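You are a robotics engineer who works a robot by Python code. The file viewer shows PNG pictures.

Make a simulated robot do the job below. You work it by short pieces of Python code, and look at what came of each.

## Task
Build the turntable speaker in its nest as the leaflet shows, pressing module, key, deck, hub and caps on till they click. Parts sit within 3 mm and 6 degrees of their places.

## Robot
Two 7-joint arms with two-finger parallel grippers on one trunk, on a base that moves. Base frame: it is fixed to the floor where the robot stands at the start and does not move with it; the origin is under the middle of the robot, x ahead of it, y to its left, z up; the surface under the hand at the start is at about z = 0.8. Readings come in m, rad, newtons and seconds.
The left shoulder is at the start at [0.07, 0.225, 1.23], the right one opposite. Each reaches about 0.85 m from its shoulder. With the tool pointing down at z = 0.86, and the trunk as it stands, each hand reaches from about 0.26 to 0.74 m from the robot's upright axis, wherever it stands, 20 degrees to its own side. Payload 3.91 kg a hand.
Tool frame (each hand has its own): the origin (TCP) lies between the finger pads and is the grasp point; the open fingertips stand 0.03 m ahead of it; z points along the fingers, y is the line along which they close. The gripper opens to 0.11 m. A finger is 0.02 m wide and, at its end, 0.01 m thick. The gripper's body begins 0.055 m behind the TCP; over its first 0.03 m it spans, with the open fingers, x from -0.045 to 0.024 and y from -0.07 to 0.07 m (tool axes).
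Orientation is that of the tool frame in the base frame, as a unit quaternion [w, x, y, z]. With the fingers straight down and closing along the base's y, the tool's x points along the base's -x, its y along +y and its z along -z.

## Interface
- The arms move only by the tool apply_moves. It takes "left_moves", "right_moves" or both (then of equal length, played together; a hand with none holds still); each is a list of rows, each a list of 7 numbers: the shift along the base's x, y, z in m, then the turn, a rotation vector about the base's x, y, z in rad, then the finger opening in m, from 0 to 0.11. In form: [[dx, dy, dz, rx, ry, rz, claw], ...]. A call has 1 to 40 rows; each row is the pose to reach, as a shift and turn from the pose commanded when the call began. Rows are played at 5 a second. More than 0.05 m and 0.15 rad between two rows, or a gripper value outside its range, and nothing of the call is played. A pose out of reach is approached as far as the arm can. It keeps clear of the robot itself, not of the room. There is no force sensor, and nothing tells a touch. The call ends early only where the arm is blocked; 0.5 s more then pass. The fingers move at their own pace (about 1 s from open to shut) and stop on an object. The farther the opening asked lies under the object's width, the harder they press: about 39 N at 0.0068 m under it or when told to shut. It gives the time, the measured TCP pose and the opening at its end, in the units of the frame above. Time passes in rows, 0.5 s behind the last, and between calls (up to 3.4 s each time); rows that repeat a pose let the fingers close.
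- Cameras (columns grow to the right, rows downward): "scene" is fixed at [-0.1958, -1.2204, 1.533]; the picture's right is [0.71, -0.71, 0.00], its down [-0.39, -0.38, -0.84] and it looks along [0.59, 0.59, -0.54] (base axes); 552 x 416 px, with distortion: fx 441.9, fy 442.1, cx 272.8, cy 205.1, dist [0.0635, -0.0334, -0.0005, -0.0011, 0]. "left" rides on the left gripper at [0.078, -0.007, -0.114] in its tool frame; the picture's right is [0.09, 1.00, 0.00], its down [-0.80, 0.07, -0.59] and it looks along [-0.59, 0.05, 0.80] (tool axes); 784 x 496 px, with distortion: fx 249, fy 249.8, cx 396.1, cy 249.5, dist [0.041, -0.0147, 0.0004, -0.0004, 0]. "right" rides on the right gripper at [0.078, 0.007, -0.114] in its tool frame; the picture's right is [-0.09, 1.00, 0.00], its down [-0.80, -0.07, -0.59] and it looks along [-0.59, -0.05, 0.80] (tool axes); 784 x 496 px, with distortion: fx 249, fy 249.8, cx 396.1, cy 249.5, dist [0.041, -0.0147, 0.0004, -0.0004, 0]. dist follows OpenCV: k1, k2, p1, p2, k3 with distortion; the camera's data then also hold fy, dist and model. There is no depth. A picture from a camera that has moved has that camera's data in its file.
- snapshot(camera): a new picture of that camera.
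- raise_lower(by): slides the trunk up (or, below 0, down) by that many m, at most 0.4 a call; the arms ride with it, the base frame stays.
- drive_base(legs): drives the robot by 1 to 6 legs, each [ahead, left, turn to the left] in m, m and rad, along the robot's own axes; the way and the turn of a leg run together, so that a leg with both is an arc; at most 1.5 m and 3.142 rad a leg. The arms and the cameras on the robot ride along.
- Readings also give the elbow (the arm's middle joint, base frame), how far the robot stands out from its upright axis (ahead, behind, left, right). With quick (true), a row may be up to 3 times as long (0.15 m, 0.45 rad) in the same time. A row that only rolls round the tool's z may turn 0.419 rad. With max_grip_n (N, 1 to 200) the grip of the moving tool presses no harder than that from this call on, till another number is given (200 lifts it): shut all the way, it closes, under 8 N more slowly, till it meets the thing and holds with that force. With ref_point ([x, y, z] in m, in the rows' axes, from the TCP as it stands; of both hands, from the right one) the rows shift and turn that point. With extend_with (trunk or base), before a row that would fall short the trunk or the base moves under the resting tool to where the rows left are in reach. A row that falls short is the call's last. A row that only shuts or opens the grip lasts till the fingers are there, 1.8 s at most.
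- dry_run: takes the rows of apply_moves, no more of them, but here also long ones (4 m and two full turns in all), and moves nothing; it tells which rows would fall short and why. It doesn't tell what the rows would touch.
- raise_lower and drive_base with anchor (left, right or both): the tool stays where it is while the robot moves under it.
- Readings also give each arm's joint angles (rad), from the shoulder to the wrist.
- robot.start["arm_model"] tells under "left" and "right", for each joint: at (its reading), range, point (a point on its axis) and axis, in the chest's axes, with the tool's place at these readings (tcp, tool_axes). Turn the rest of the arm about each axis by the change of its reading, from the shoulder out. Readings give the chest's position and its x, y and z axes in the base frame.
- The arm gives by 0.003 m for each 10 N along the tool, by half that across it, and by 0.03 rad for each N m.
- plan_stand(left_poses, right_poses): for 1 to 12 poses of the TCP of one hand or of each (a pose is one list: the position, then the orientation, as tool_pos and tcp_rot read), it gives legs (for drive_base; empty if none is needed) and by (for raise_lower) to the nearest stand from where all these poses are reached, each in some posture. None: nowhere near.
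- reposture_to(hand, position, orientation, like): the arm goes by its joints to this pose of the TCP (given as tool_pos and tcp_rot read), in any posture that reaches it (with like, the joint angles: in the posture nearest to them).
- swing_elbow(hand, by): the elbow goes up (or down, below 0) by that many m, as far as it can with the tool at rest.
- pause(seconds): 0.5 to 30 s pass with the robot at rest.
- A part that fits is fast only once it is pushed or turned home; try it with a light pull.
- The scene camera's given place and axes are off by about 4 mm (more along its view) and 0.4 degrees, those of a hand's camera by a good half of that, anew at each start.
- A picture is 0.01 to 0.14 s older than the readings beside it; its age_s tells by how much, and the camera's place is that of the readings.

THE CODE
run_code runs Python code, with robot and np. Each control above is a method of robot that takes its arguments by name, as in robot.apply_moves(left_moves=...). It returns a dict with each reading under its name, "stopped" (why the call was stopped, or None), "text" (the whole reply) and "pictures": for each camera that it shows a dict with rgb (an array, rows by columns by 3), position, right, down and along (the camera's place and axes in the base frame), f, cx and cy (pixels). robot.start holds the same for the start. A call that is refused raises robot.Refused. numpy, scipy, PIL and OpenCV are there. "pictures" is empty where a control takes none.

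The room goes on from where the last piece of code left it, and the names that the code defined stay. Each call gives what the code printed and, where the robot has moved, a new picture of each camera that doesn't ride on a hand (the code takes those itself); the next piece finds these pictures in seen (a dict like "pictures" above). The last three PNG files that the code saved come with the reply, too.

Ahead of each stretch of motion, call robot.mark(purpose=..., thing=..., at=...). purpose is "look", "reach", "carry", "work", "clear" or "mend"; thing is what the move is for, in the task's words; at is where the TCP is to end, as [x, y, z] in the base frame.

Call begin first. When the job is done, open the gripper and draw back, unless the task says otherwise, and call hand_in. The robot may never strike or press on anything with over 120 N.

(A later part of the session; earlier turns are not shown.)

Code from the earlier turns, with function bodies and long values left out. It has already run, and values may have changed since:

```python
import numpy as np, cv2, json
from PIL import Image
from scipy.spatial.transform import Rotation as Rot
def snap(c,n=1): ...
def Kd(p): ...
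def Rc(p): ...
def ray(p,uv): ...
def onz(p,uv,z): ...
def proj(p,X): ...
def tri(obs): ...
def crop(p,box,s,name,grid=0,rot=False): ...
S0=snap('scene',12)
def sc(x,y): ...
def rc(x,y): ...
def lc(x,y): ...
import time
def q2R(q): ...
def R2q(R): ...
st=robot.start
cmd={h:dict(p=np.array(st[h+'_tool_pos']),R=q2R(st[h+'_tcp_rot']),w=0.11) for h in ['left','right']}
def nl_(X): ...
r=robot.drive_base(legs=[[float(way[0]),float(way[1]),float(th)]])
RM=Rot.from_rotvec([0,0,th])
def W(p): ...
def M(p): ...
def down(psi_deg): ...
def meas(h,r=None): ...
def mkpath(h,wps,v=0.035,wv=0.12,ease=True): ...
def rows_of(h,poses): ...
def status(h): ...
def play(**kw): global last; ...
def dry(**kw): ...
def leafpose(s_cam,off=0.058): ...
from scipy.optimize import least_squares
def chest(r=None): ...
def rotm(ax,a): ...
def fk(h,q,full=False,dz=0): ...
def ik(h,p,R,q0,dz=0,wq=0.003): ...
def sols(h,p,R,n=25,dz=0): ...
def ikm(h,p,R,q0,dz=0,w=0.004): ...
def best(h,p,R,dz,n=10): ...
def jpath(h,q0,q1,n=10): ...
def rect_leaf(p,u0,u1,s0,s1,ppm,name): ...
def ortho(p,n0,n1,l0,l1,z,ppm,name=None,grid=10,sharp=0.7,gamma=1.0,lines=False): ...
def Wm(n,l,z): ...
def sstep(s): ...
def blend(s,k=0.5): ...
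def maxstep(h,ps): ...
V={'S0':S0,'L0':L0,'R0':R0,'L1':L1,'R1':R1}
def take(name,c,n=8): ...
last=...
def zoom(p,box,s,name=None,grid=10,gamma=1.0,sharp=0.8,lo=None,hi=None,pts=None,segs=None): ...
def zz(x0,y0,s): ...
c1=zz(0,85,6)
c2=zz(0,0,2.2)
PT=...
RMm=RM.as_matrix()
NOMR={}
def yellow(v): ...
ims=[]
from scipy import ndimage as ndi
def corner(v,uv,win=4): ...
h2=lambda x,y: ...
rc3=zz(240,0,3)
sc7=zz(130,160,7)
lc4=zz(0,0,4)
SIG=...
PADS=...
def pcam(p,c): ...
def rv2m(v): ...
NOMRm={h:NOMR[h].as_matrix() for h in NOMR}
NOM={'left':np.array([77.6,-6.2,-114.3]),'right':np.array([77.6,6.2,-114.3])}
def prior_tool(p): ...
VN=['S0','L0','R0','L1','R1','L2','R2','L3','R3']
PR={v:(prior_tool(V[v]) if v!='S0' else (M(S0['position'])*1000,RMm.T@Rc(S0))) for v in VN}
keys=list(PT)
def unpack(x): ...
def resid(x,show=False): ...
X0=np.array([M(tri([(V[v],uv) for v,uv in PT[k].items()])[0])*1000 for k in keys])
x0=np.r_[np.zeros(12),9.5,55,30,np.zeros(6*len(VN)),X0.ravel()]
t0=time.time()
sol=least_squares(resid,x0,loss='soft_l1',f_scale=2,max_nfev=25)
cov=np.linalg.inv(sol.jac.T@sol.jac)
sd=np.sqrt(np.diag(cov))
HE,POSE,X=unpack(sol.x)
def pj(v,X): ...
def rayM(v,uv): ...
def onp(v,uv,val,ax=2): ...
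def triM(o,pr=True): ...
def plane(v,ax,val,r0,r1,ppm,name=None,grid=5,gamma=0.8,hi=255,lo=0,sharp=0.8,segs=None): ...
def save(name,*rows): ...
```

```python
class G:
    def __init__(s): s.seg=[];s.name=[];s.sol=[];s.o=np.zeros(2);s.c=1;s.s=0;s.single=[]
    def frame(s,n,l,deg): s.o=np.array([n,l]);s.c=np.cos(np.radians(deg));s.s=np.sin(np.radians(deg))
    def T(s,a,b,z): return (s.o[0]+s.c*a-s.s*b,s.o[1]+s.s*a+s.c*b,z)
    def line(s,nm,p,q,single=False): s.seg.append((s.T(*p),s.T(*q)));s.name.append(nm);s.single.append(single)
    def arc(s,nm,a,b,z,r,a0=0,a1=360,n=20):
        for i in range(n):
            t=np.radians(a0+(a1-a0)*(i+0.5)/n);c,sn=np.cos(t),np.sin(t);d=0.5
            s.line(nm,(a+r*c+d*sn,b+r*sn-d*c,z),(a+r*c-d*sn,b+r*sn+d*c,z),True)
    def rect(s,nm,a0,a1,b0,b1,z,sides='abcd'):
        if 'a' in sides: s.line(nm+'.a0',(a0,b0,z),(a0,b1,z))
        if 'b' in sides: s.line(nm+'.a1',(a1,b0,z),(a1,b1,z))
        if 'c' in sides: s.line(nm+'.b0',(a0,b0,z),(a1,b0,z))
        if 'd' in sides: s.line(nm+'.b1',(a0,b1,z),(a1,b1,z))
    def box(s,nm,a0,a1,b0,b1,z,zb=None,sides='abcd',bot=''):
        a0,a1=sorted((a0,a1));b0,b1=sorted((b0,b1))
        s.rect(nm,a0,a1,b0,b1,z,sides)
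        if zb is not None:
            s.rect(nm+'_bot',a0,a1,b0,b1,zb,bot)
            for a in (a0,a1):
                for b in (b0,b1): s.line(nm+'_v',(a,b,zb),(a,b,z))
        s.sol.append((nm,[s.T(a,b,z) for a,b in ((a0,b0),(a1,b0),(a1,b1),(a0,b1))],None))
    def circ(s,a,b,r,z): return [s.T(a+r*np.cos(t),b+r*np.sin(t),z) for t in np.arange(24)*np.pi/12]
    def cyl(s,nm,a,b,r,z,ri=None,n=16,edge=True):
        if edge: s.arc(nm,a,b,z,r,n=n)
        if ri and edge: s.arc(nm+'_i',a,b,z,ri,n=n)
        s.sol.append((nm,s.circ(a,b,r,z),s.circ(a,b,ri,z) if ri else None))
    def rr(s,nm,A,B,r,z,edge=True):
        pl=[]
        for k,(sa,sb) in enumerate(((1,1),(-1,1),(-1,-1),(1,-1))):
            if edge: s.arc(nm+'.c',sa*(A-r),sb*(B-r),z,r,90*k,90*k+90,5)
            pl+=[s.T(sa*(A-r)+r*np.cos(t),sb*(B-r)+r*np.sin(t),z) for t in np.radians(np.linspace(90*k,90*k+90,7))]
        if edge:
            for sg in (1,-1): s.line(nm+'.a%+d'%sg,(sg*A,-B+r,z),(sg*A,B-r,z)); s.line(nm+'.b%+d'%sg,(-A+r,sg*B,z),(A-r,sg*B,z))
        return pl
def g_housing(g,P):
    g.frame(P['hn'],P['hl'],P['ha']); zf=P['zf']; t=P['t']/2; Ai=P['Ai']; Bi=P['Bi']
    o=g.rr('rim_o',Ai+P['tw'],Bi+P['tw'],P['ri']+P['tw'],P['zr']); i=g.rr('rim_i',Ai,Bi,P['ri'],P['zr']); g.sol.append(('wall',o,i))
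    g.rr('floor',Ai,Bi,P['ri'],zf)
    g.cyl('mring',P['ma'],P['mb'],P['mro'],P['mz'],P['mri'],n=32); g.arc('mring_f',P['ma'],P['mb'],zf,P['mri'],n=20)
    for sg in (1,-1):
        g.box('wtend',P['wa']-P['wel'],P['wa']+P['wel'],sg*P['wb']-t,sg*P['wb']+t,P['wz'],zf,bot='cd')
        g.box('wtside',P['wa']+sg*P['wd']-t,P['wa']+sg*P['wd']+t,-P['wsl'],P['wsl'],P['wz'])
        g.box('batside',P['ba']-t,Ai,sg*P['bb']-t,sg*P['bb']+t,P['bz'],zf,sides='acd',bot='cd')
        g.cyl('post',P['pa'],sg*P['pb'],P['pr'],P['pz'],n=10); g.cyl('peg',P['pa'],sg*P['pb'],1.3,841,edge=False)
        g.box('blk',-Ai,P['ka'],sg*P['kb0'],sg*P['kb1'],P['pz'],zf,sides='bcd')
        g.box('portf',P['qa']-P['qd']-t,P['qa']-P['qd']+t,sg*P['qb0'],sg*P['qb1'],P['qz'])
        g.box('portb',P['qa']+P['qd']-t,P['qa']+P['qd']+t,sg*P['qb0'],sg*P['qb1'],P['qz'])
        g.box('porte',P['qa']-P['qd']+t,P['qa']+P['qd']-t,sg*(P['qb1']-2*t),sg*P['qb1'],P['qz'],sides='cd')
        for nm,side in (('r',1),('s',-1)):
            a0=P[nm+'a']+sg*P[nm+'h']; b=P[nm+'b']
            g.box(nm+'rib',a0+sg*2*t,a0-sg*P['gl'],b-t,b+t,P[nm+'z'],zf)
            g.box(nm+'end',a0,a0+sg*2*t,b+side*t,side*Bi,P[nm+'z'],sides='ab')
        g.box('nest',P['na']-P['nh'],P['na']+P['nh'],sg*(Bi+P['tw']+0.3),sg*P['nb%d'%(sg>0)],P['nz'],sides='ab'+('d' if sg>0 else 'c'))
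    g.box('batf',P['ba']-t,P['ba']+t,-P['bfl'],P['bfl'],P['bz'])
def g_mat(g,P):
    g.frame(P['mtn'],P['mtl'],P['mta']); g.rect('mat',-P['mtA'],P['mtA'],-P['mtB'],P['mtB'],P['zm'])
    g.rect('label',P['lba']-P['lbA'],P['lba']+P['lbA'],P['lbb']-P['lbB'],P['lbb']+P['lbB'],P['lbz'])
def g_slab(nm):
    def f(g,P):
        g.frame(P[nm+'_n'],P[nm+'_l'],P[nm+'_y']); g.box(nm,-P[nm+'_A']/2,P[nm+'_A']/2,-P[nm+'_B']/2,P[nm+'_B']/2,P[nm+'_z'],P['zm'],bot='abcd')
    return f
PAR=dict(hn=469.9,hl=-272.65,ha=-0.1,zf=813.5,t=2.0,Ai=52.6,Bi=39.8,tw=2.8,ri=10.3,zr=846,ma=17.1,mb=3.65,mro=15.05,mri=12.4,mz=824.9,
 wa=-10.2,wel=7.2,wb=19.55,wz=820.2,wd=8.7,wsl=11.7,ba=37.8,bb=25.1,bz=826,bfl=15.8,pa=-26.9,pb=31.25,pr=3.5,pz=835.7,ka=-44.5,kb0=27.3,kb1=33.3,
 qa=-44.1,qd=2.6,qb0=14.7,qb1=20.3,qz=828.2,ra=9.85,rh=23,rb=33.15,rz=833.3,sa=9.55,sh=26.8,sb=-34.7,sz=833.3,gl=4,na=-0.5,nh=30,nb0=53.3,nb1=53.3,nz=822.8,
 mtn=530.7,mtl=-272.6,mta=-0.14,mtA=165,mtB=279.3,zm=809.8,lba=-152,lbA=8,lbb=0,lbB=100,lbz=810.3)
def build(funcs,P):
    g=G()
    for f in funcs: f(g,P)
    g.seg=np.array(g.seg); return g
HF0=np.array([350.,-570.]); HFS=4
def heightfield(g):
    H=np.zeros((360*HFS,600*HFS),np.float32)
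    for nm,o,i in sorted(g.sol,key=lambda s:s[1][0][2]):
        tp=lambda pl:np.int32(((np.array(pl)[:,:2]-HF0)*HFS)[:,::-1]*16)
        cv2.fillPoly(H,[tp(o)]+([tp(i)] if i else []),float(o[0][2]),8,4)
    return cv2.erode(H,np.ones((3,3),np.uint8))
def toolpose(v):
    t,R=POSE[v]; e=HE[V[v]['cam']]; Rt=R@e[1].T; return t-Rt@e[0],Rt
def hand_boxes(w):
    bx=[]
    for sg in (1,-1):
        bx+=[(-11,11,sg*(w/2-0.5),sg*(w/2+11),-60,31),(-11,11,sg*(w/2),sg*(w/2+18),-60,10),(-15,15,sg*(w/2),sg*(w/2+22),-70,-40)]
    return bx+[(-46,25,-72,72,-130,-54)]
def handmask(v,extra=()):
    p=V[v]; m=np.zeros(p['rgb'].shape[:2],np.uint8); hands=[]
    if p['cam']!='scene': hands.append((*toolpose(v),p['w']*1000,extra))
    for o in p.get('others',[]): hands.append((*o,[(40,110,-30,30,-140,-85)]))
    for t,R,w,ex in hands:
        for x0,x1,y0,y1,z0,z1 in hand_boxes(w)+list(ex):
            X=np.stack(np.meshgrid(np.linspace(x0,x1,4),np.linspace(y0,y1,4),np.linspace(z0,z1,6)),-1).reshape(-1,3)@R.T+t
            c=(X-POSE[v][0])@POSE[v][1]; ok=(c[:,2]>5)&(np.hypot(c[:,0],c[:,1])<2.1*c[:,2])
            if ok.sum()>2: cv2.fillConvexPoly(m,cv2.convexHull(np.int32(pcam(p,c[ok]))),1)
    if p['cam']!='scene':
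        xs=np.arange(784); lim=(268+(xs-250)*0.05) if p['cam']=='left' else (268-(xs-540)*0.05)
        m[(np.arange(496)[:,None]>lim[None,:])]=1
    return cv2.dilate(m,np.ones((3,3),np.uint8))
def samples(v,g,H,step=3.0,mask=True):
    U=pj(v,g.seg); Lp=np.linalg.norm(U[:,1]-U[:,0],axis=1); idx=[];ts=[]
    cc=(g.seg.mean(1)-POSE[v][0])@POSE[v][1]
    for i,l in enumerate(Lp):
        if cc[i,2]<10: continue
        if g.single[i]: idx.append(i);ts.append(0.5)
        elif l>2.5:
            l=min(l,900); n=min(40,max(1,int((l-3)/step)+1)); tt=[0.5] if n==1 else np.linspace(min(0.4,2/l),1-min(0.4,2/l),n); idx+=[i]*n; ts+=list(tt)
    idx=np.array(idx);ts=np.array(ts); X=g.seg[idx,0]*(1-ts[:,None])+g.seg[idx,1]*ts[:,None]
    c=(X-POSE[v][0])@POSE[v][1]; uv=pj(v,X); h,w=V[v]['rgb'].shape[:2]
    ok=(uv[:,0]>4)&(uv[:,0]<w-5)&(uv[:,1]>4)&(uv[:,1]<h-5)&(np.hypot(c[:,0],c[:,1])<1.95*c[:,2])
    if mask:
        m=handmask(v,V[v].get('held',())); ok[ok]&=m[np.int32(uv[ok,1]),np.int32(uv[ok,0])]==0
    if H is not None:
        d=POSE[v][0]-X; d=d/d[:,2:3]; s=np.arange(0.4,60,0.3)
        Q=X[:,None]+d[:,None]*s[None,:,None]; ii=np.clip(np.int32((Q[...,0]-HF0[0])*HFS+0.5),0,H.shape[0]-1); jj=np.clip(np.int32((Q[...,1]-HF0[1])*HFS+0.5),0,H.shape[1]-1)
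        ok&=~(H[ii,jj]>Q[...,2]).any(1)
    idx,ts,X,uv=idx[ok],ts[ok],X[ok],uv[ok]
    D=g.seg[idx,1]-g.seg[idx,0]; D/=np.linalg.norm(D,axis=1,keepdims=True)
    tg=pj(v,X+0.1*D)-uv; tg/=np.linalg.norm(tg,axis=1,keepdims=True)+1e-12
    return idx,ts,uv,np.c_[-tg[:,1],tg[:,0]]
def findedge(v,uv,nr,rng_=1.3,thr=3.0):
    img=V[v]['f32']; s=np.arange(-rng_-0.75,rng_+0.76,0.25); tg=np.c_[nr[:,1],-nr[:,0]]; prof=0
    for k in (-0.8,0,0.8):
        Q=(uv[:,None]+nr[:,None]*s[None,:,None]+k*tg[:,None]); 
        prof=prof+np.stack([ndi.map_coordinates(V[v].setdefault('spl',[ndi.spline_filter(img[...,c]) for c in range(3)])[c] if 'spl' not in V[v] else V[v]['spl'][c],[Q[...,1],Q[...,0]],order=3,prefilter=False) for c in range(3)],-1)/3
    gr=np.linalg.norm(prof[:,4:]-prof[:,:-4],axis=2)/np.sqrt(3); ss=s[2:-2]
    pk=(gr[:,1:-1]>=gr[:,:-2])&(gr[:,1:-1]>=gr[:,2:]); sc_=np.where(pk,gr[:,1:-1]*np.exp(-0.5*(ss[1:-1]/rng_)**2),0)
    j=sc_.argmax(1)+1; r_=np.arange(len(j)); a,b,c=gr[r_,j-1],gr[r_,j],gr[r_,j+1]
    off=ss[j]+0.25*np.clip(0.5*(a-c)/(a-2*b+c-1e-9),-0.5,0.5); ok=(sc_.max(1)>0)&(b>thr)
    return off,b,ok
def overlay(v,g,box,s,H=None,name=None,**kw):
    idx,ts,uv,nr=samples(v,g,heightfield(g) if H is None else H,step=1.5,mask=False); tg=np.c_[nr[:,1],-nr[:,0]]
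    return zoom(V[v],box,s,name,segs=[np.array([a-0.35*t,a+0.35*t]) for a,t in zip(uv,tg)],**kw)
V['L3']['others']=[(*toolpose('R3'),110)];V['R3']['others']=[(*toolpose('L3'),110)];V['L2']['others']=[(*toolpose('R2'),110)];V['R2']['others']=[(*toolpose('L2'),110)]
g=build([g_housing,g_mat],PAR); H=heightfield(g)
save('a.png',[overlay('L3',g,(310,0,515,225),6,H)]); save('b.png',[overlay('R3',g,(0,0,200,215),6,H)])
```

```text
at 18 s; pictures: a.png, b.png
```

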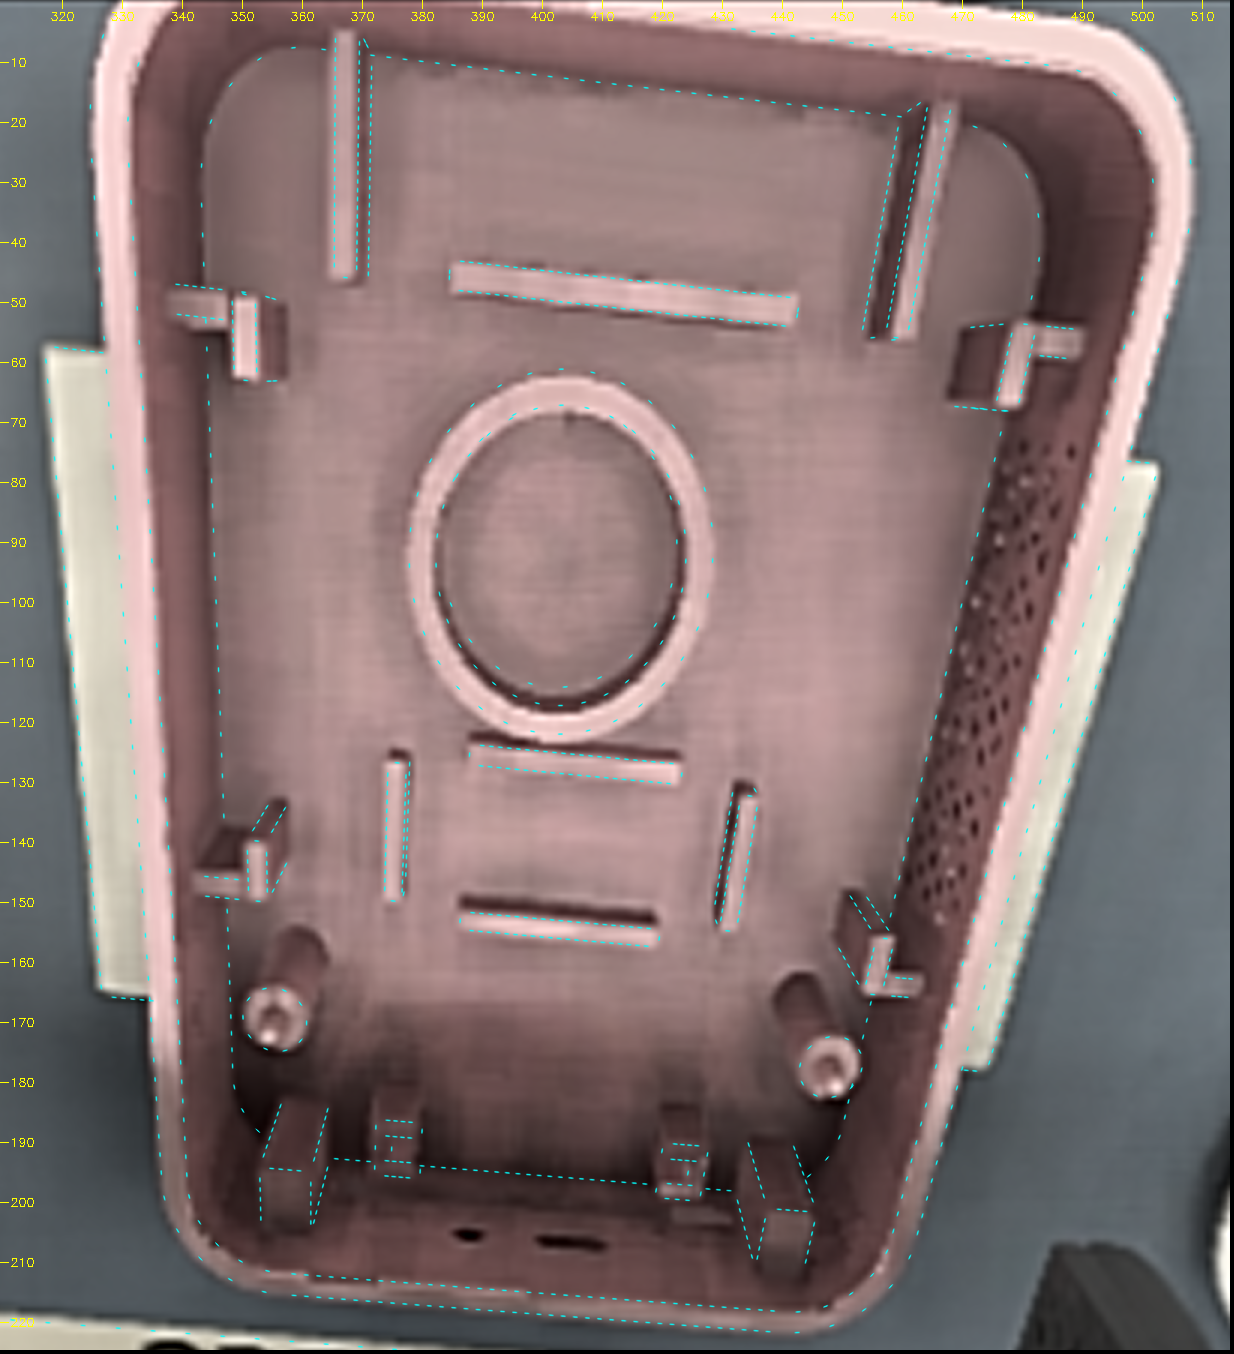

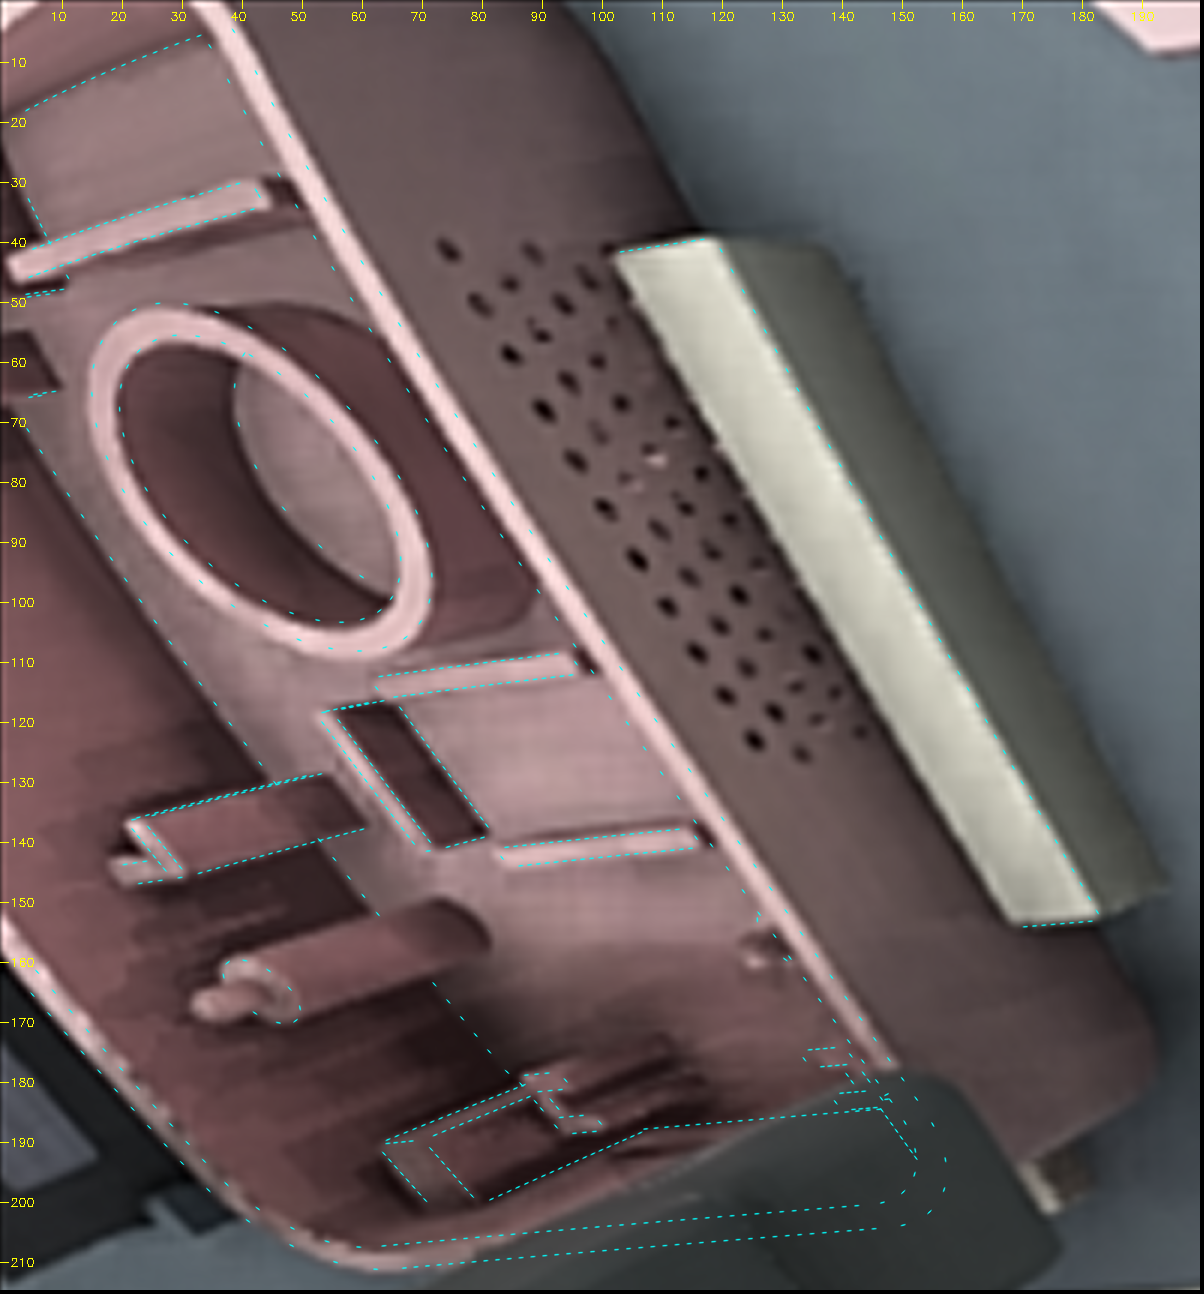

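```python
def skew(v): return np.array([[0,-v[2],v[1]],[v[2],0,-v[0]],[-v[1],v[0],0]])
def dproj(v,X):
    return np.stack([(pj(v,X+d)-pj(v,X-d))/0.02 for d in np.eye(3)*0.01],-1)  # N,2,3
def pad_res(he,pad):
    out=[[(pad[0]-9.75)/0.5,(pad[1]-55.1)/0.2,(pad[2]-30)/0.5]]; a,b,c=pad
    for h in he:
        t,R=he[h]; pp=V['L2' if h=='left' else 'R2']
        X=np.array([(a,-b,c),(-a,-b,c),(a,b,c),(-a,b,c)]); out.append(((pcam(pp,(X-t)@R)-np.array([PADS[h][k] for k in('nm','fm','np_','fp')]))/0.45).ravel())
        for sx,sy,uv in PADS[h]['e']:
            zs=np.linspace(-45,10,12); U=pcam(pp,(np.c_[np.full(12,sx*a),np.full(12,sy*b),zs]-t)@R); o=np.argsort(U[:,1])
            out.append([(np.interp(uv[1],U[o,1],U[o,0])-uv[0])/0.6])
    return np.concatenate(out)
PAD=np.array([9.75,55.3,29.8]); PXYZ={k:x.copy() for k,x in zip(keys,X)}
def lg(R): return Rot.from_matrix(R).as_rotvec()
def fit(funcs,views,free,pose_free=None,he_free=False,pts=(),rngs=(1.3,1.0,0.8),sig=0.35,thr=3.0,skip=(),occl=None,prior=None,verbose=True,only=None,psig=(0.6,1.2),step=3.0,manual=()):
    """edge + point bundle adjustment. free: dict name->prior sigma"""
    global PAD
    pose_free=list(views) if pose_free is None else list(pose_free); fn=list(free); P0={k:(prior or {}).get(k,PAR[k]) for k in fn}
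    nG=len(fn); iV={v:nG+6*i for i,v in enumerate(pose_free)}; iH=nG+6*len(pose_free); iP=iH+(15 if he_free else 0); nP=iP+3*len(pts)
    for rg in rngs:
        g=build(funcs,PAR); H=heightfield(build(occl,PAR) if occl else g) if occl is not False else None; obs={}
        names=np.array(g.name)
        for v in views:
            idx,ts,uv,nr=samples(v,g,H,step)
            if len(idx)==0: continue
            off,st_,ok=findedge(v,uv,nr,rg,thr)
            for sk in skip:
                if isinstance(sk,tuple):
                    if sk[0]==v: ok&=~np.char.startswith(names[idx],sk[1])
                else: ok&=~np.char.startswith(names[idx],sk)
            if only: ok&=np.any([np.char.startswith(names[idx],o) for o in only],0)
            cnt=np.bincount(idx[ok],minlength=len(names))[idx[ok]]
            wgt=1/np.sqrt(sig**2+(2.0/st_[ok])**2)/np.sqrt(1+cnt/6)
            obs[v]=(idx[ok],ts[ok],(uv+nr*off[:,None])[ok],nr[ok],wgt)
        for it in range(3):
            g=build(funcs,PAR); dG=[]
            for k in fn:
                Q=dict(PAR);Q[k]+=0.01; dG.append((build(funcs,Q).seg-g.seg)/0.01)
            dG=np.array(dG).reshape(nG,len(g.seg),2,3); Js=[];rs=[];stat={}
            def add(J,r_,robust=True):
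                w=1/np.sqrt(1+(r_/1.5)**2) if robust else np.ones(len(r_)); Js.append(J*w[:,None]); rs.append(r_*w)
            def posej(J,v,gX,X):
                if v in iV: J[:,iV[v]:iV[v]+3]=-gX; J[:,iV[v]+3:iV[v]+6]=np.cross(gX,X-POSE[v][0])/1000
            for v,(idx,ts,m,nr,wgt) in obs.items():
                if len(idx)==0: continue
                X=g.seg[idx,0]*(1-ts[:,None])+g.seg[idx,1]*ts[:,None]; e=((pj(v,X)-m)*nr).sum(1); gX=np.einsum('ni,nij->nj',nr,dproj(v,X))
                J=np.zeros((len(e),nP)); J[:,:nG]=np.einsum('nj,knj->nk',gX,dG[:,idx,0]*(1-ts[:,None])+dG[:,idx,1]*ts[:,None]); posej(J,v,gX,X)
                add(J*wgt[:,None],e*wgt); stat[v]=(len(e),round(float(np.median(np.abs(e))*1.48),2)); fit.res[v]=(names[idx],e)
            for v,f,uv,sg in manual:
                X=np.array(f(PAR),float)[None]; gX=dproj(v,X)[0]; J=np.zeros((2,nP))
                for i,k in enumerate(fn):
                    Q=dict(PAR);Q[k]+=0.01; J[:,i]=gX@(np.array(f(Q))-X[0])/0.01
                posej(J,v,gX,X); add(J/sg,(pj(v,X)[0]-uv)/sg)
            for j,k in enumerate(pts):
                for v,uv in PT[k].items():
                    X=PXYZ[k][None]; gX=dproj(v,X)[0]; J=np.zeros((2,nP)); J[:,iP+3*j:iP+3*j+3]=gX; posej(J,v,gX,X); add(J/SIG[k],(pj(v,X)[0]-uv)/SIG[k])
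            J=np.zeros((nG,nP)); J[:,:nG]=np.diag([1/free[k] for k in fn]); add(J,np.array([(PAR[k]-P0[k])/free[k] for k in fn]),False)
            def he_of(d): return {'left':(HE['left'][0]+d[0:3],rv2m(d[3:6]/1000)@HE['left'][1]),'right':(HE['right'][0]+d[6:9],rv2m(d[9:12]/1000)@HE['right'][1])}
            for v in pose_free:
                def pr_(d):
                    t=POSE[v][0]+d[:3]; R=rv2m(d[3:6]/1000)@POSE[v][1]
                    if V[v]['cam']=='scene': return np.r_[(t-PR[v][0])/5,lg(R@PR[v][1].T)*1000/7]
                    e=he_of(d[6:])[V[v]['cam']]; Rt=R@e[1].T; return np.r_[(t-Rt@e[0]-PR[v][0])/psig[0],lg(Rt@PR[v][1].T)*1000/psig[1]]
                r0=pr_(np.zeros(18)); J=np.zeros((6,nP))
                for i in range(18 if he_free else 6):
                    d=np.zeros(18);d[i]=0.01; J[:,iV[v]+i if i<6 else iH+i-6]=(pr_(d)-r0)/0.01
                add(J,r0,False)
            if he_free:
                def hr(d):
                    he=he_of(d); return np.r_[pad_res(he,PAD+d[12:]),np.concatenate([np.r_[(he[h][0]-NOM[h])/3,lg(he[h][1]@NOMRm[h].T)*1000/4] for h in he])]
                r0=hr(np.zeros(15)); J=np.zeros((len(r0),nP))
                for i in range(15):
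                    d=np.zeros(15);d[i]=0.01;J[:,iH+i]=(hr(d)-r0)/0.01
                add(J,r0,False)
            J=np.vstack(Js); r_=np.concatenate(rs); Hs=J.T@J+1e-9*np.eye(nP); dx=-np.linalg.solve(Hs,J.T@r_)
            for i,k in enumerate(fn): PAR[k]+=float(dx[i])
            for v,i in iV.items(): POSE[v]=(POSE[v][0]+dx[i:i+3],rv2m(dx[i+3:i+6]/1000)@POSE[v][1])
            if he_free: HE.update(he_of(dx[iH:iH+12])); PAD=PAD+dx[iH+12:iH+15]
            for j,k in enumerate(pts): PXYZ[k]=PXYZ[k]+dx[iP+3*j:iP+3*j+3]
    sd=np.sqrt(np.diag(np.linalg.inv(Hs)))
    if verbose:
        print('edges',stat)
        if fn: print('  '.join('%s=%.2f(%.2f)'%(k,PAR[k],sd[i]) for i,k in enumerate(fn)))
        for v,i in iV.items():
            if V[v]['cam']!='scene' and (verbose>1 or len(iV)<4):
                t,R=toolpose(v); print(' ',v,'tool',np.round(t,2),'vs reading',np.round(t-PR[v][0],2),np.round(lg(R@PR[v][1].T)*1000,1),'sd',np.round(sd[i:i+3],2))
        if he_free:
            for h in HE: print(h,np.round(HE[h][0],2),np.round(lg(HE[h][1]@NOMRm[h].T)*1000,1))
            print(np.round(sd[iH:iH+15],2),np.round(PAD,2))
fit.res={}
_gh=g_housing
def g_housing(g,P):
    _gh(g,P)
    n0=[i for i,nm in enumerate(g.name) if nm.startswith('rim_i')]
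    for i in reversed(n0): del g.seg[i],g.name[i],g.single[i]
    g.rr('rim_i',P['Ai']+P['ch'],P['Bi']+P['ch'],P['ri']+P['ch'],P['zr'])
    j=[i for i,s_ in enumerate(g.sol) if s_[0]=='wall'][-1]
    g.sol[j]=('wall',g.sol[j][1],g.rr('',P['Ai']+P['ch'],P['Bi']+P['ch'],P['ri']+P['ch'],P['zr'],False))
PAR['ch']=0.6
HP=[k for k in PAR]
free={k:0.7 for k in HP}; free.update(hn=3,hl=3,mtn=3,mtl=3,zm=2,zf=2,zr=2)
PTS=[k for k in PT if k.startswith('led') or k in('pegL','pegR','plathole','deckhole','deckmid')]
t0=time.time()
fit([g_housing,g_mat],['L0','R0','L1','R1','L2','R2','L3','R3'],free,pose_free=VN,he_free=True,pts=PTS,verbose=2,skip=[('R3','rim_i.b-1'),('R2','rim_i.b-1')][:0]+['floor.a-1','label'])
print(time.time()-t0)
```

```text
edges {'L0': (486, 0.16), 'R0': (585, 0.21), 'L1': (540, 0.21), 'R1': (390, 0.34), 'L2': (889, 0.22), 'R2': (735, 0.24), 'L3': (948, 0.2), 'R3': (512, 0.28)}
hn=469.85(0.25)  hl=-272.77(0.24)  ha=-0.26(0.06)  zf=813.78(0.24)  t=2.23(0.02)  Ai=52.83(0.06)  Bi=39.90(0.05)  tw=2.85(0.04)  ri=10.03(0.09)  zr=845.48(0.23)  ma=16.79(0.03)  mb=3.72(0.03)  mro=15.17(0.02)  mri=12.49(0.02)  mz=825.63(0.23)  wa=-9.95(0.04)  wel=7.37(0.05)  wb=19.71(0.04)  wz=820.45(0.24)  wd=8.69(0.03)  wsl=11.78(0.09)  ba=38.10(0.05)  bb=25.60(0.04)  bz=825.49(0.24)  bfl=15.74(0.11)  pa=-26.51(0.05)  pb=31.05(0.06)  pr=3.43(0.03)  pz=835.86(0.24)  ka=-44.53(0.07)  kb0=27.51(0.08)  kb1=33.44(0.08)  qa=-44.10(0.07)  qd=2.54(0.05)  qb0=15.23(0.13)  qb1=20.80(0.08)  qz=827.53(0.25)  ra=9.93(0.04)  rh=22.59(0.04)  rb=33.15(0.07)  rz=833.34(0.25)  sa=10.04(0.05)  sh=26.62(0.06)  sb=-34.57(0.09)  sz=833.50(0.32)  gl=3.60(0.05)  na=0.04(0.05)  nh=29.84(0.05)  nb0=53.54(0.08)  nb1=53.50(0.08)  nz=823.02(0.25)  mtn=529.59(0.32)  mtl=-273.22(0.28)  mta=-0.21(0.06)  mtA=163.98(0.19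)  mtB=279.02(0.24)  zm=808.94(0.27)  lba=-152.00(0.70)  lbA=8.00(0.70)  lbb=0.00(0.70)  lbB=100.00(0.70)  lbz=810.30(0.70)  ch=-0.01(0.04)
  L0 tool [ 435.81   84.54 1162.69] vs reading [0.12 0.57 0.22] [-0.1 -0.3  0.2] sd [0.53 0.5  0.56]
  R0 tool [ 485.33 -376.53 1076.04] vs reading [-1.16 -0.7  -0.62] [-0.8  0.2 -0.9] sd [0.4  0.34 0.4 ]
  L1 tool [ 440.38 -302.57 1162.4 ] vs reading [-0.1   0.65  0.35] [-0.2  0.2  0.4] sd [0.48 0.42 0.46]
  R1 tool [ 372.88 -761.67 1075.55] vs reading [ 0.11  0.01 -0.38] [-0.8 -0.1 -0.5] sd [0.51 0.44 0.57]
  L2 tool [ 426.88 -270.54  950.52] vs reading [-0.17 -0.31  0.51] [-0.   0.1 -0.3] sd [0.37 0.27 0.3 ]
  R2 tool [ 401.51 -466.3   950.63] vs reading [ 0.75  0.43 -0.87] [-0.5 -0.2  0.5] sd [0.35 0.3  0.34]
  L3 tool [ 426.33 -269.35  891.7 ] vs reading [-0.15 -0.35  0.44] [ 0.   0.1 -0.1] sd [0.33 0.26 0.27]
  R3 tool [ 401.23 -466.    890.42] vs reading [ 0.63 -0.29  0.15] [-0.9 -0.1  0.2] sd [0.32 0.27 0.3 ]
left [  75.32   -5.56 -109.62] [-1.1 -0.5  1.3]
right [  75.61    8.99 -111.85] [-2.2  0.7  1.5]
[0.24 0.16 0.39 0.66 0.92 1.02 0.23 0.16 0.39 0.67 0.82 1.02 0.08 0.13
 0.37] [ 9.76 55.43 29.94]
9.156976222991943
at 18 s; pictures: none, as the robot has not moved
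```

```python
print('bar',[triM({'L3':c1(85,106),'L2':c2(212,200),'L0':lc4(1292,451)}),triM({'L3':c1(395,595),'L2':c2(289,349),'L0':lc4(1318,287)})])
print('port',[triM({'L3':c1(483,243),'L2':c2(336,243),'L0':lc4(1170,380)}),triM({'L3':c1(681,582),'L2':c2(381,344),'L0':lc4(1180,263)})])
print('spk',[triM({'L3':c1(997,227),'L2':c2(487,238),'L0':lc4(994,336)}),triM({'L3':c1(1199,708),'L2':c2(529,383),'L0':lc4(994,155)})])
print('rad',[triM({'L3':c1(1458,305),'L2':c2(613,262),'L0':lc4(872,272)}),triM({'L3':c1(1562,700),'L2':c2(633,380),'L0':lc4(862,112)})])
```

```text
[462.9 -28.1 822. ] {'L3': [0.2, -0.1], 'L2': [-0.7, -0.5], 'L0': [-0.0, -0.3]}
[408.6 -27.6 821.7] {'L3': [0.7, -0.0], 'L2': [0.1, 0.6], 'L0': [0.1, 0.5]}
bar [array([462.94789576, -28.07243557, 821.98618226]), array([408.56991832, -27.57143855, 821.67862986])]
[453.7 -73.  829.9] {'L3': [0.1, -0.3], 'L2': [-0.6, -0.3], 'L0': [-0.1, -0.3]}
[417.4 -73.  829.8] {'L3': [0.6, -0.3], 'L2': [-0.4, 0.3], 'L0': [-0.0, 0.1]}
port [array([453.7412474 , -73.01208285, 829.91778024]), array([417.39012934, -72.95059071, 829.77259245])]
[ 461.2 -131.4  835.9] {'L3': [0.5, -0.3], 'L2': [-0.4, 0.2], 'L0': [-0.1, -0.0]}
[ 409.1 -131.   836.1] {'L3': [0.5, 0.3], 'L2': [-0.0, 0.3], 'L0': [0.2, 0.5]}
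spk [array([ 461.15000764, -131.35841007,  835.930251  ]), array([ 409.14344385, -130.98836059,  836.07301574])]
[ 457.  -172.4  832.8] {'L3': [0.9, 0.1], 'L2': [-0.6, 0.1], 'L0': [-0.0, 0.1]}
[ 412.9 -172.2  833.4] {'L3': [0.5, -0.0], 'L2': [-0.0, 0.7], 'L0': [0.3, 0.7]}
rad [array([ 457.04444563, -172.42563225,  832.81992354]), array([ 412.92934986, -172.232267  ,  833.41361576])]
at 18 s; pictures: none, as the robot has not moved
```

```python
def setslab(nm,n,l,y,A_,B_,z): PAR.update({nm+'_n':n,nm+'_l':l,nm+'_y':y,nm+'_A':A_,nm+'_B':B_,nm+'_z':z})
def slabfree(nm,s=1.0): return {nm+'_n':2*s,nm+'_l':2*s,nm+'_y':2*s,nm+'_A':1*s,nm+'_B':1*s,nm+'_z':1*s}
setslab('bar',435.75,-27.8,-0.3,54.2,3.6,821.8); setslab('port',435.5,-73,-0.2,36.2,1.8,829.8); setslab('spk',435.15,-131.2,-0.3,52,3,836); setslab('rad',435,-172.3,-0.2,44,4.4,833.1)
PAR['zm']=809.5
fs=[g_slab(k) for k in('bar','port','spk','rad')]
fr={}
for k in('bar','port','spk','rad'): fr.update(slabfree(k))
fit(fs,['L0','R0','L1','L2','L3'],fr,pose_free=[],skip=[k+'_bot' for k in('bar','port','spk','rad')],step=2)
g=build(fs,PAR)
overlay('L3',g,(0,85,300,215),6,name='a.png',gamma=0.7); overlay('L0',g,(205,15,345,95),12,name='b.png',gamma=0.7)
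```

```text
edges {'L0': (154, 0.4), 'R0': (197, 0.21), 'L1': (146, 0.27), 'L2': (309, 0.21), 'L3': (384, 0.19)}
bar_n=435.88(0.06)  bar_l=-27.97(0.12)  bar_y=-0.14(0.21)  bar_A=53.92(0.12)  bar_B=4.30(0.11)  bar_z=822.25(0.12)  port_n=435.63(0.06)  port_l=-73.53(0.13)  port_y=-0.25(0.32)  port_A=35.84(0.11)  port_B=2.07(0.11)  port_z=830.72(0.14)  spk_n=435.28(0.06)  spk_l=-131.05(0.10)  spk_y=-0.11(0.19)  spk_A=52.04(0.12)  spk_B=2.13(0.10)  spk_z=836.23(0.14)  rad_n=435.06(0.07)  rad_l=-172.56(0.08)  rad_y=-0.52(0.24)  rad_A=44.12(0.14)  rad_B=3.49(0.12)  rad_z=834.73(0.17)
at 18 s; pictures: a.png, b.png
```

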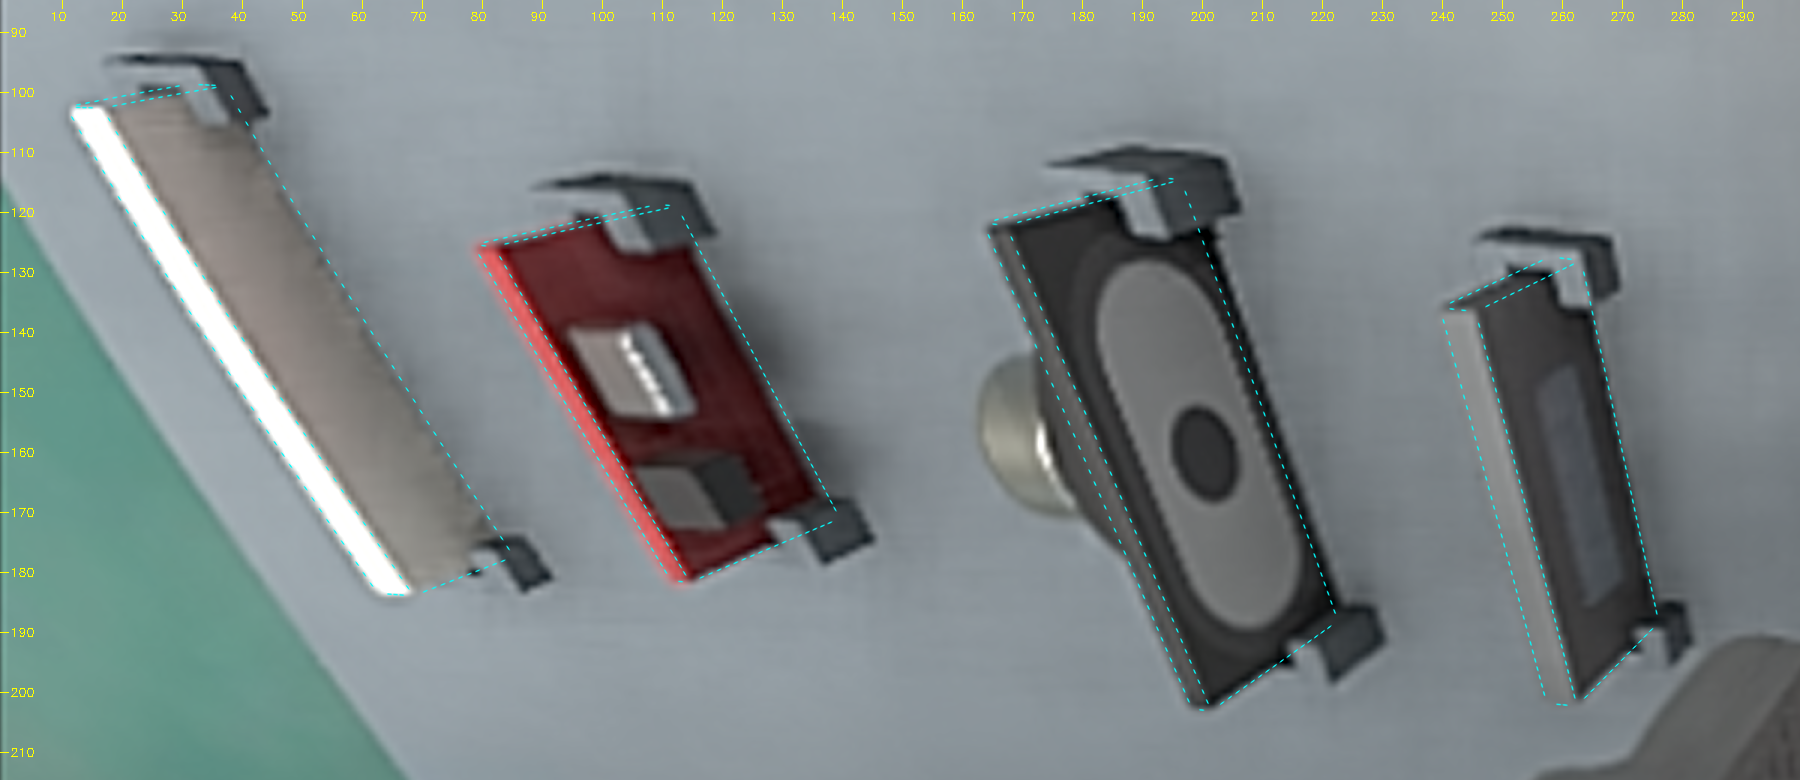

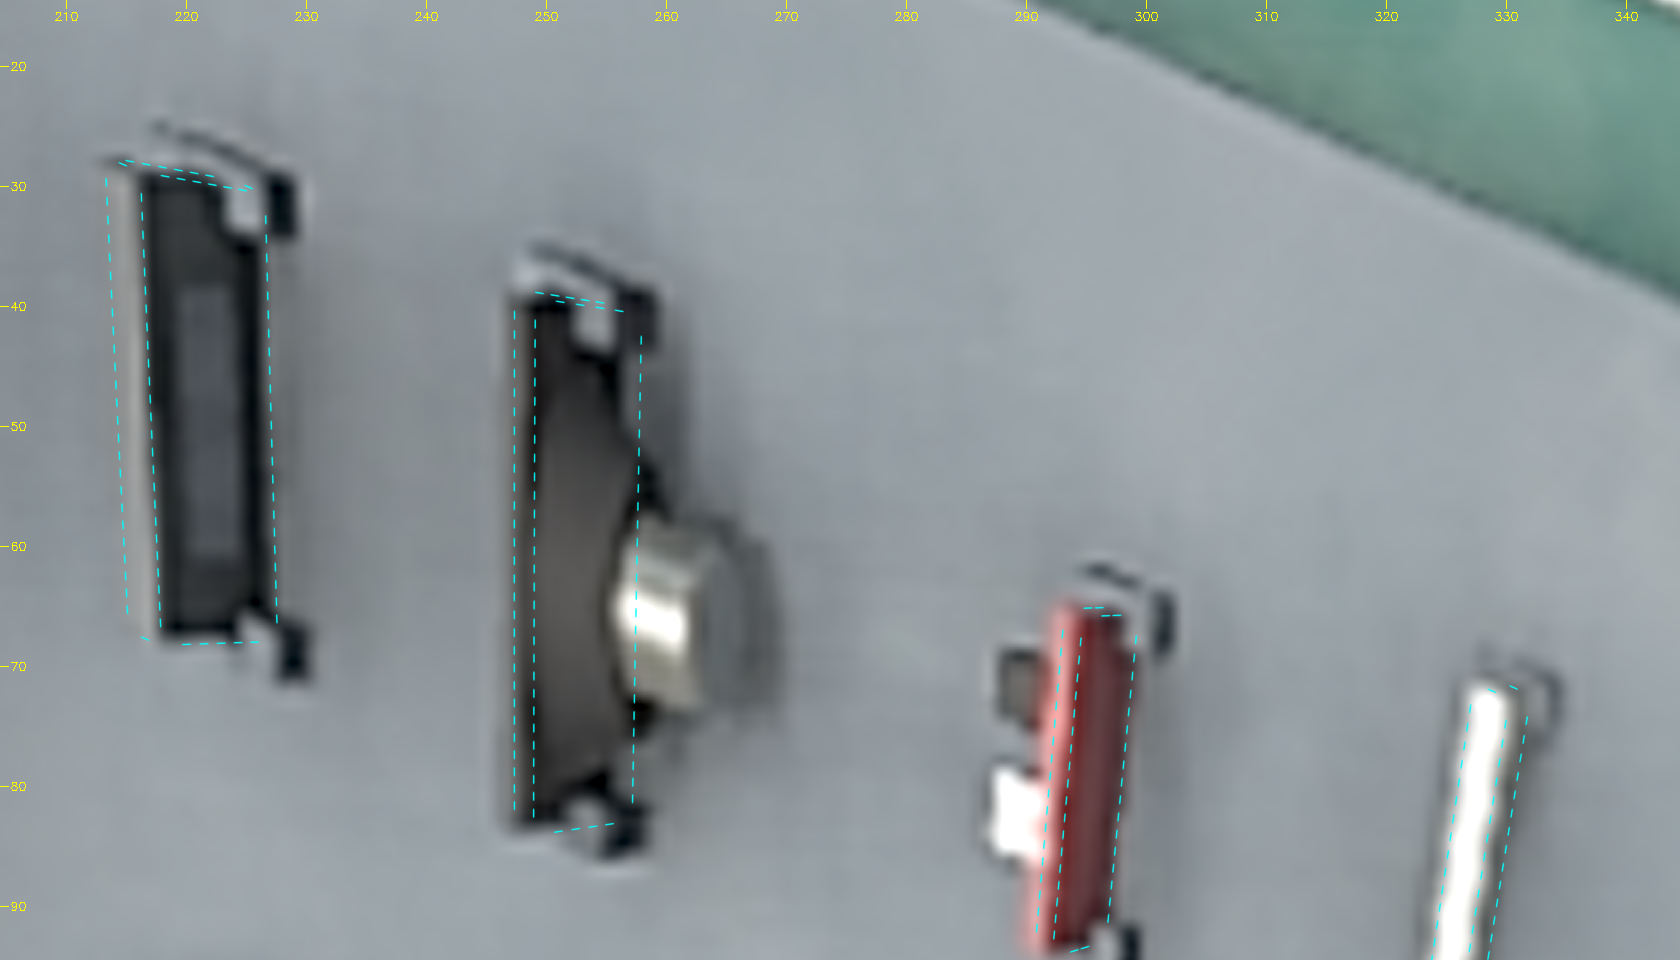

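```python
def downM(psi): return (RM.inv()*down(psi)).as_matrix()
def sync(h,v):
    t,R=toolpose(v); cmd[h]['p']=W(t/1000); cmd[h]['R']=RM*Rot.from_matrix(R)
def cur(h): return M(cmd[h]['p'])*1000,(RM.inv()*cmd[h]['R']).as_matrix()
def yawof(R): return float(np.degrees(np.arctan2(-R[1,0],-R[0,0]))%360)
def route(h,pts,R=None,w=None,vmax=32,acc=10,rad=25,rot=(0,1),wat=0.0,vseg=None,wmax=0.135,hold=0):
    """pts: waypoints in mat frame mm. R: yaw in deg or matrix. rot: index range of waypoints over which to turn (fractions of the way). speeds in mm/row"""
    p0,Ra=cur(h); P_=[p0]+[np.array(p,float) for p in pts]; vs=vseg or [vmax]*len(pts)
    Rb=Ra if R is None else (downM(R) if np.isscalar(R) else R); rv=lg(Rb@Ra.T)
    C=[P_[0]];VL=[vs[0]]
    for i in range(1,len(P_)):
        a,b=P_[i-1],P_[i]
        if i<len(P_)-1:
            c=P_[i+1]; rr_=rad[i-1] if isinstance(rad,(list,tuple)) else rad
            r1=min(rr_,np.linalg.norm(b-a)/2+1e-9,np.linalg.norm(c-b)/2+1e-9); e0=b+(a-b)/(np.linalg.norm(a-b)+1e-9)*r1; e1=b+(c-b)/(np.linalg.norm(c-b)+1e-9)*r1
        else: e0=b
        s0=C[-1]; n=max(2,int(np.linalg.norm(e0-s0)/0.25))
        for t in np.linspace(0,1,n)[1:]: C.append(s0+(e0-s0)*t);VL.append(vs[i-1])
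        if i<len(P_)-1:
            for t in np.linspace(0,1,max(3,int(r1*6)))[1:]: C.append((1-t)**2*e0+2*t*(1-t)*b+t*t*e1);VL.append(vs[i-1]*(1-t)+vs[i]*t)
    C=np.array(C);VL=np.array(VL,float); ds=np.linalg.norm(np.diff(C,axis=0),axis=1)+1e-6; s=np.r_[0,np.cumsum(ds)]
    f=np.clip((s/s[-1]-rot[0])/(rot[1]-rot[0]),0,1); f=blend(f,0.25); da=np.diff(f)*np.linalg.norm(rv)
    vl=VL.copy(); vl[1:]=np.minimum(vl[1:],wmax*ds/(da+1e-12)); vl[0]=min(vl[0],0.3*acc); vl[-1]=min(vl[-1],0.15*acc)
    for i in range(1,len(vl)): vl[i]=min(vl[i],np.sqrt(vl[i-1]**2+2*acc*ds[i-1]))
    for i in range(len(vl)-2,-1,-1): vl[i]=min(vl[i],np.sqrt(vl[i+1]**2+2*acc*ds[i]))
    T=np.r_[0,np.cumsum(ds/np.minimum(vl[1:],(vl[1:]+vl[:-1])/2))]; n=max(1,int(np.ceil(T[-1]))); out=[]
    for t in np.linspace(0,T[-1],n+1)[1:]:
        p=np.array([np.interp(t,T,C[:,k]) for k in range(3)]); ff=np.interp(t,T,f); ss=np.interp(t,T,s)/s[-1]
        out.append((W(p/1000),RM*Rot.from_matrix(rv2m(rv*ff)@Ra),(w/1000 if (w is not None and ss>=wat) else cmd[h]['w'])))
    return out+[out[-1]]*hold
def mark(purpose,thing,at): robot.mark(purpose=purpose,thing=thing,at=[float(x) for x in W(np.array(at,float)/1000)])
def look(name,h,n=10,held=()):
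    p=take(name,h,n); PR[name]=prior_tool(p); t,R=PR[name]; POSE[name]=(t+R@HE[h][0],R@HE[h][1]); p['held']=held
    o='right' if h=='left' else 'left'; q,Ro=meas(o); p['others']=[(M(q)*1000,(RM.inv()*Ro).as_matrix(),last[o+'_width']*1000)]
    return p
sync('left','L3'); sync('right','R3')
ps=route('left',[(436,-28,893),(436,-28,868)],179.8,w=30,rad=20)
print(len(ps),maxstep('left',ps)); dry(left=ps)
mark('reach','light bar',(436,-28,868)); play(left=ps)
look('L4','left'); zoom(V['L4'],(200,0,784,290),3,'a.png',grid=20)
```

```text
12 (np.float64(0.029455957529956393), 0.0006026789698086113)
every row is in reach
left t=21.6 M pos [ 0.4361 -0.0285  0.8672] err mm [ 0.1 -0.5 -0.8] rot err mrad [-1.5 -4.2 -3.3] w 0.0303 q [2.002, 0.874, -2.238, 1.963, -1.162, 0.124, -0.557] stopped: None
at 22 s; pictures: scene, a.png
```

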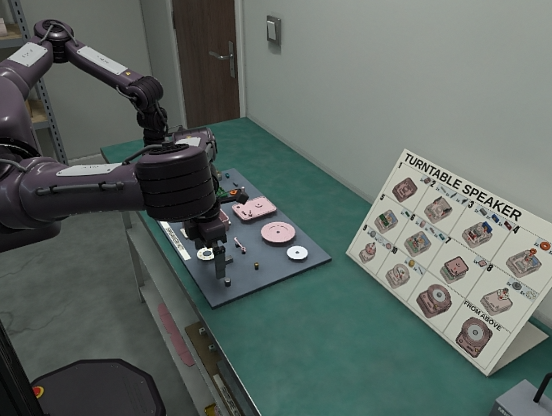

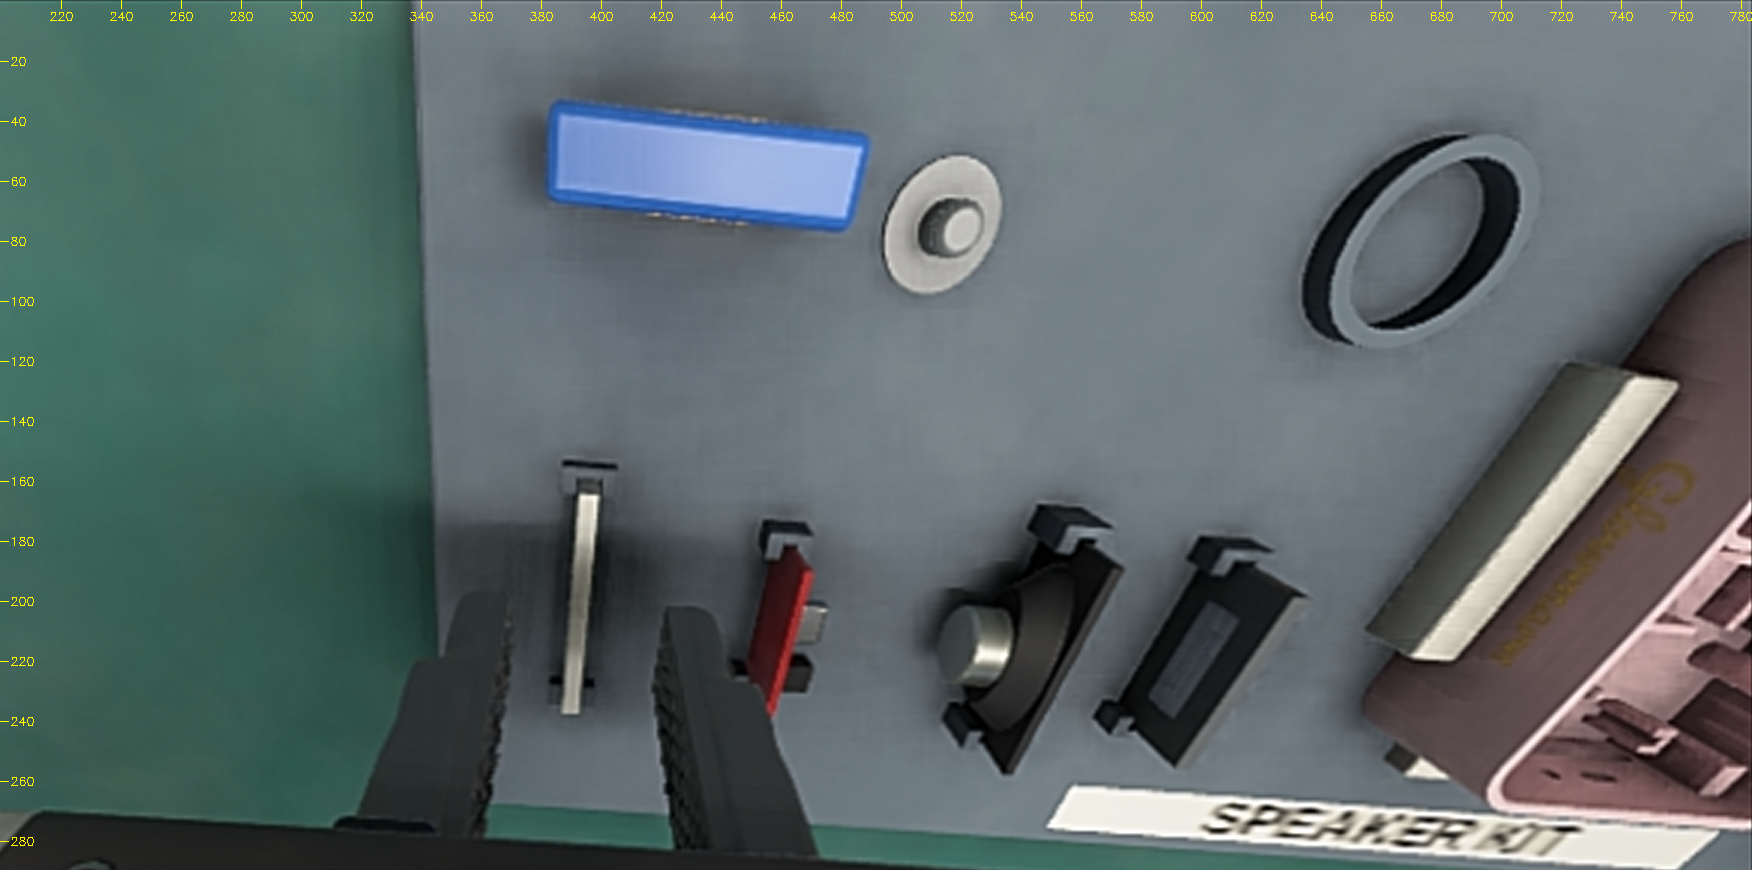

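```python
PAR.update(lba=378.55-PAR['mtn'],lbb=-272.4-PAR['mtl'],lbA=8.1,lbz=810.3,zm=809.6)
print(onp('L4',[zz(200,0,3)(*q) for q in ((553,100),(870,136),(849,232),(547,200))],837))
print(onp('L4',zz(200,0,3)(960,228),822),onp('L4',zz(200,0,3)(942,224),812))
setslab('bat',515.5,-45.5,-0.2,12,48,837)
fs=[g_housing,g_mat]+[g_slab(k) for k in('bar','port','spk','rad')]
fit(fs,['L4'],{},rngs=(3,2,1.3),skip=['floor.a-1'])
g=build(fs+[g_slab('bat')],PAR); overlay('L4',g,(340,0,784,290),4,name='a.png',gamma=0.7)
```

```text
[[520.68 -16.9  837.  ]
 [520.4  -62.28 837.  ]
 [509.3  -62.56 837.  ]
 [509.57 -16.56 837.  ]]
[510.97 -85.26 822.  ] [511.29 -85.92 812.  ]
edges {'L4': (648, 0.65)}
  L4 tool [436.27 -28.85 866.92] vs reading [ 0.11 -1.07  0.18] [-2.3  1.1  2. ] sd [0.16 0.08 0.12]
at 22 s; pictures: a.png
```

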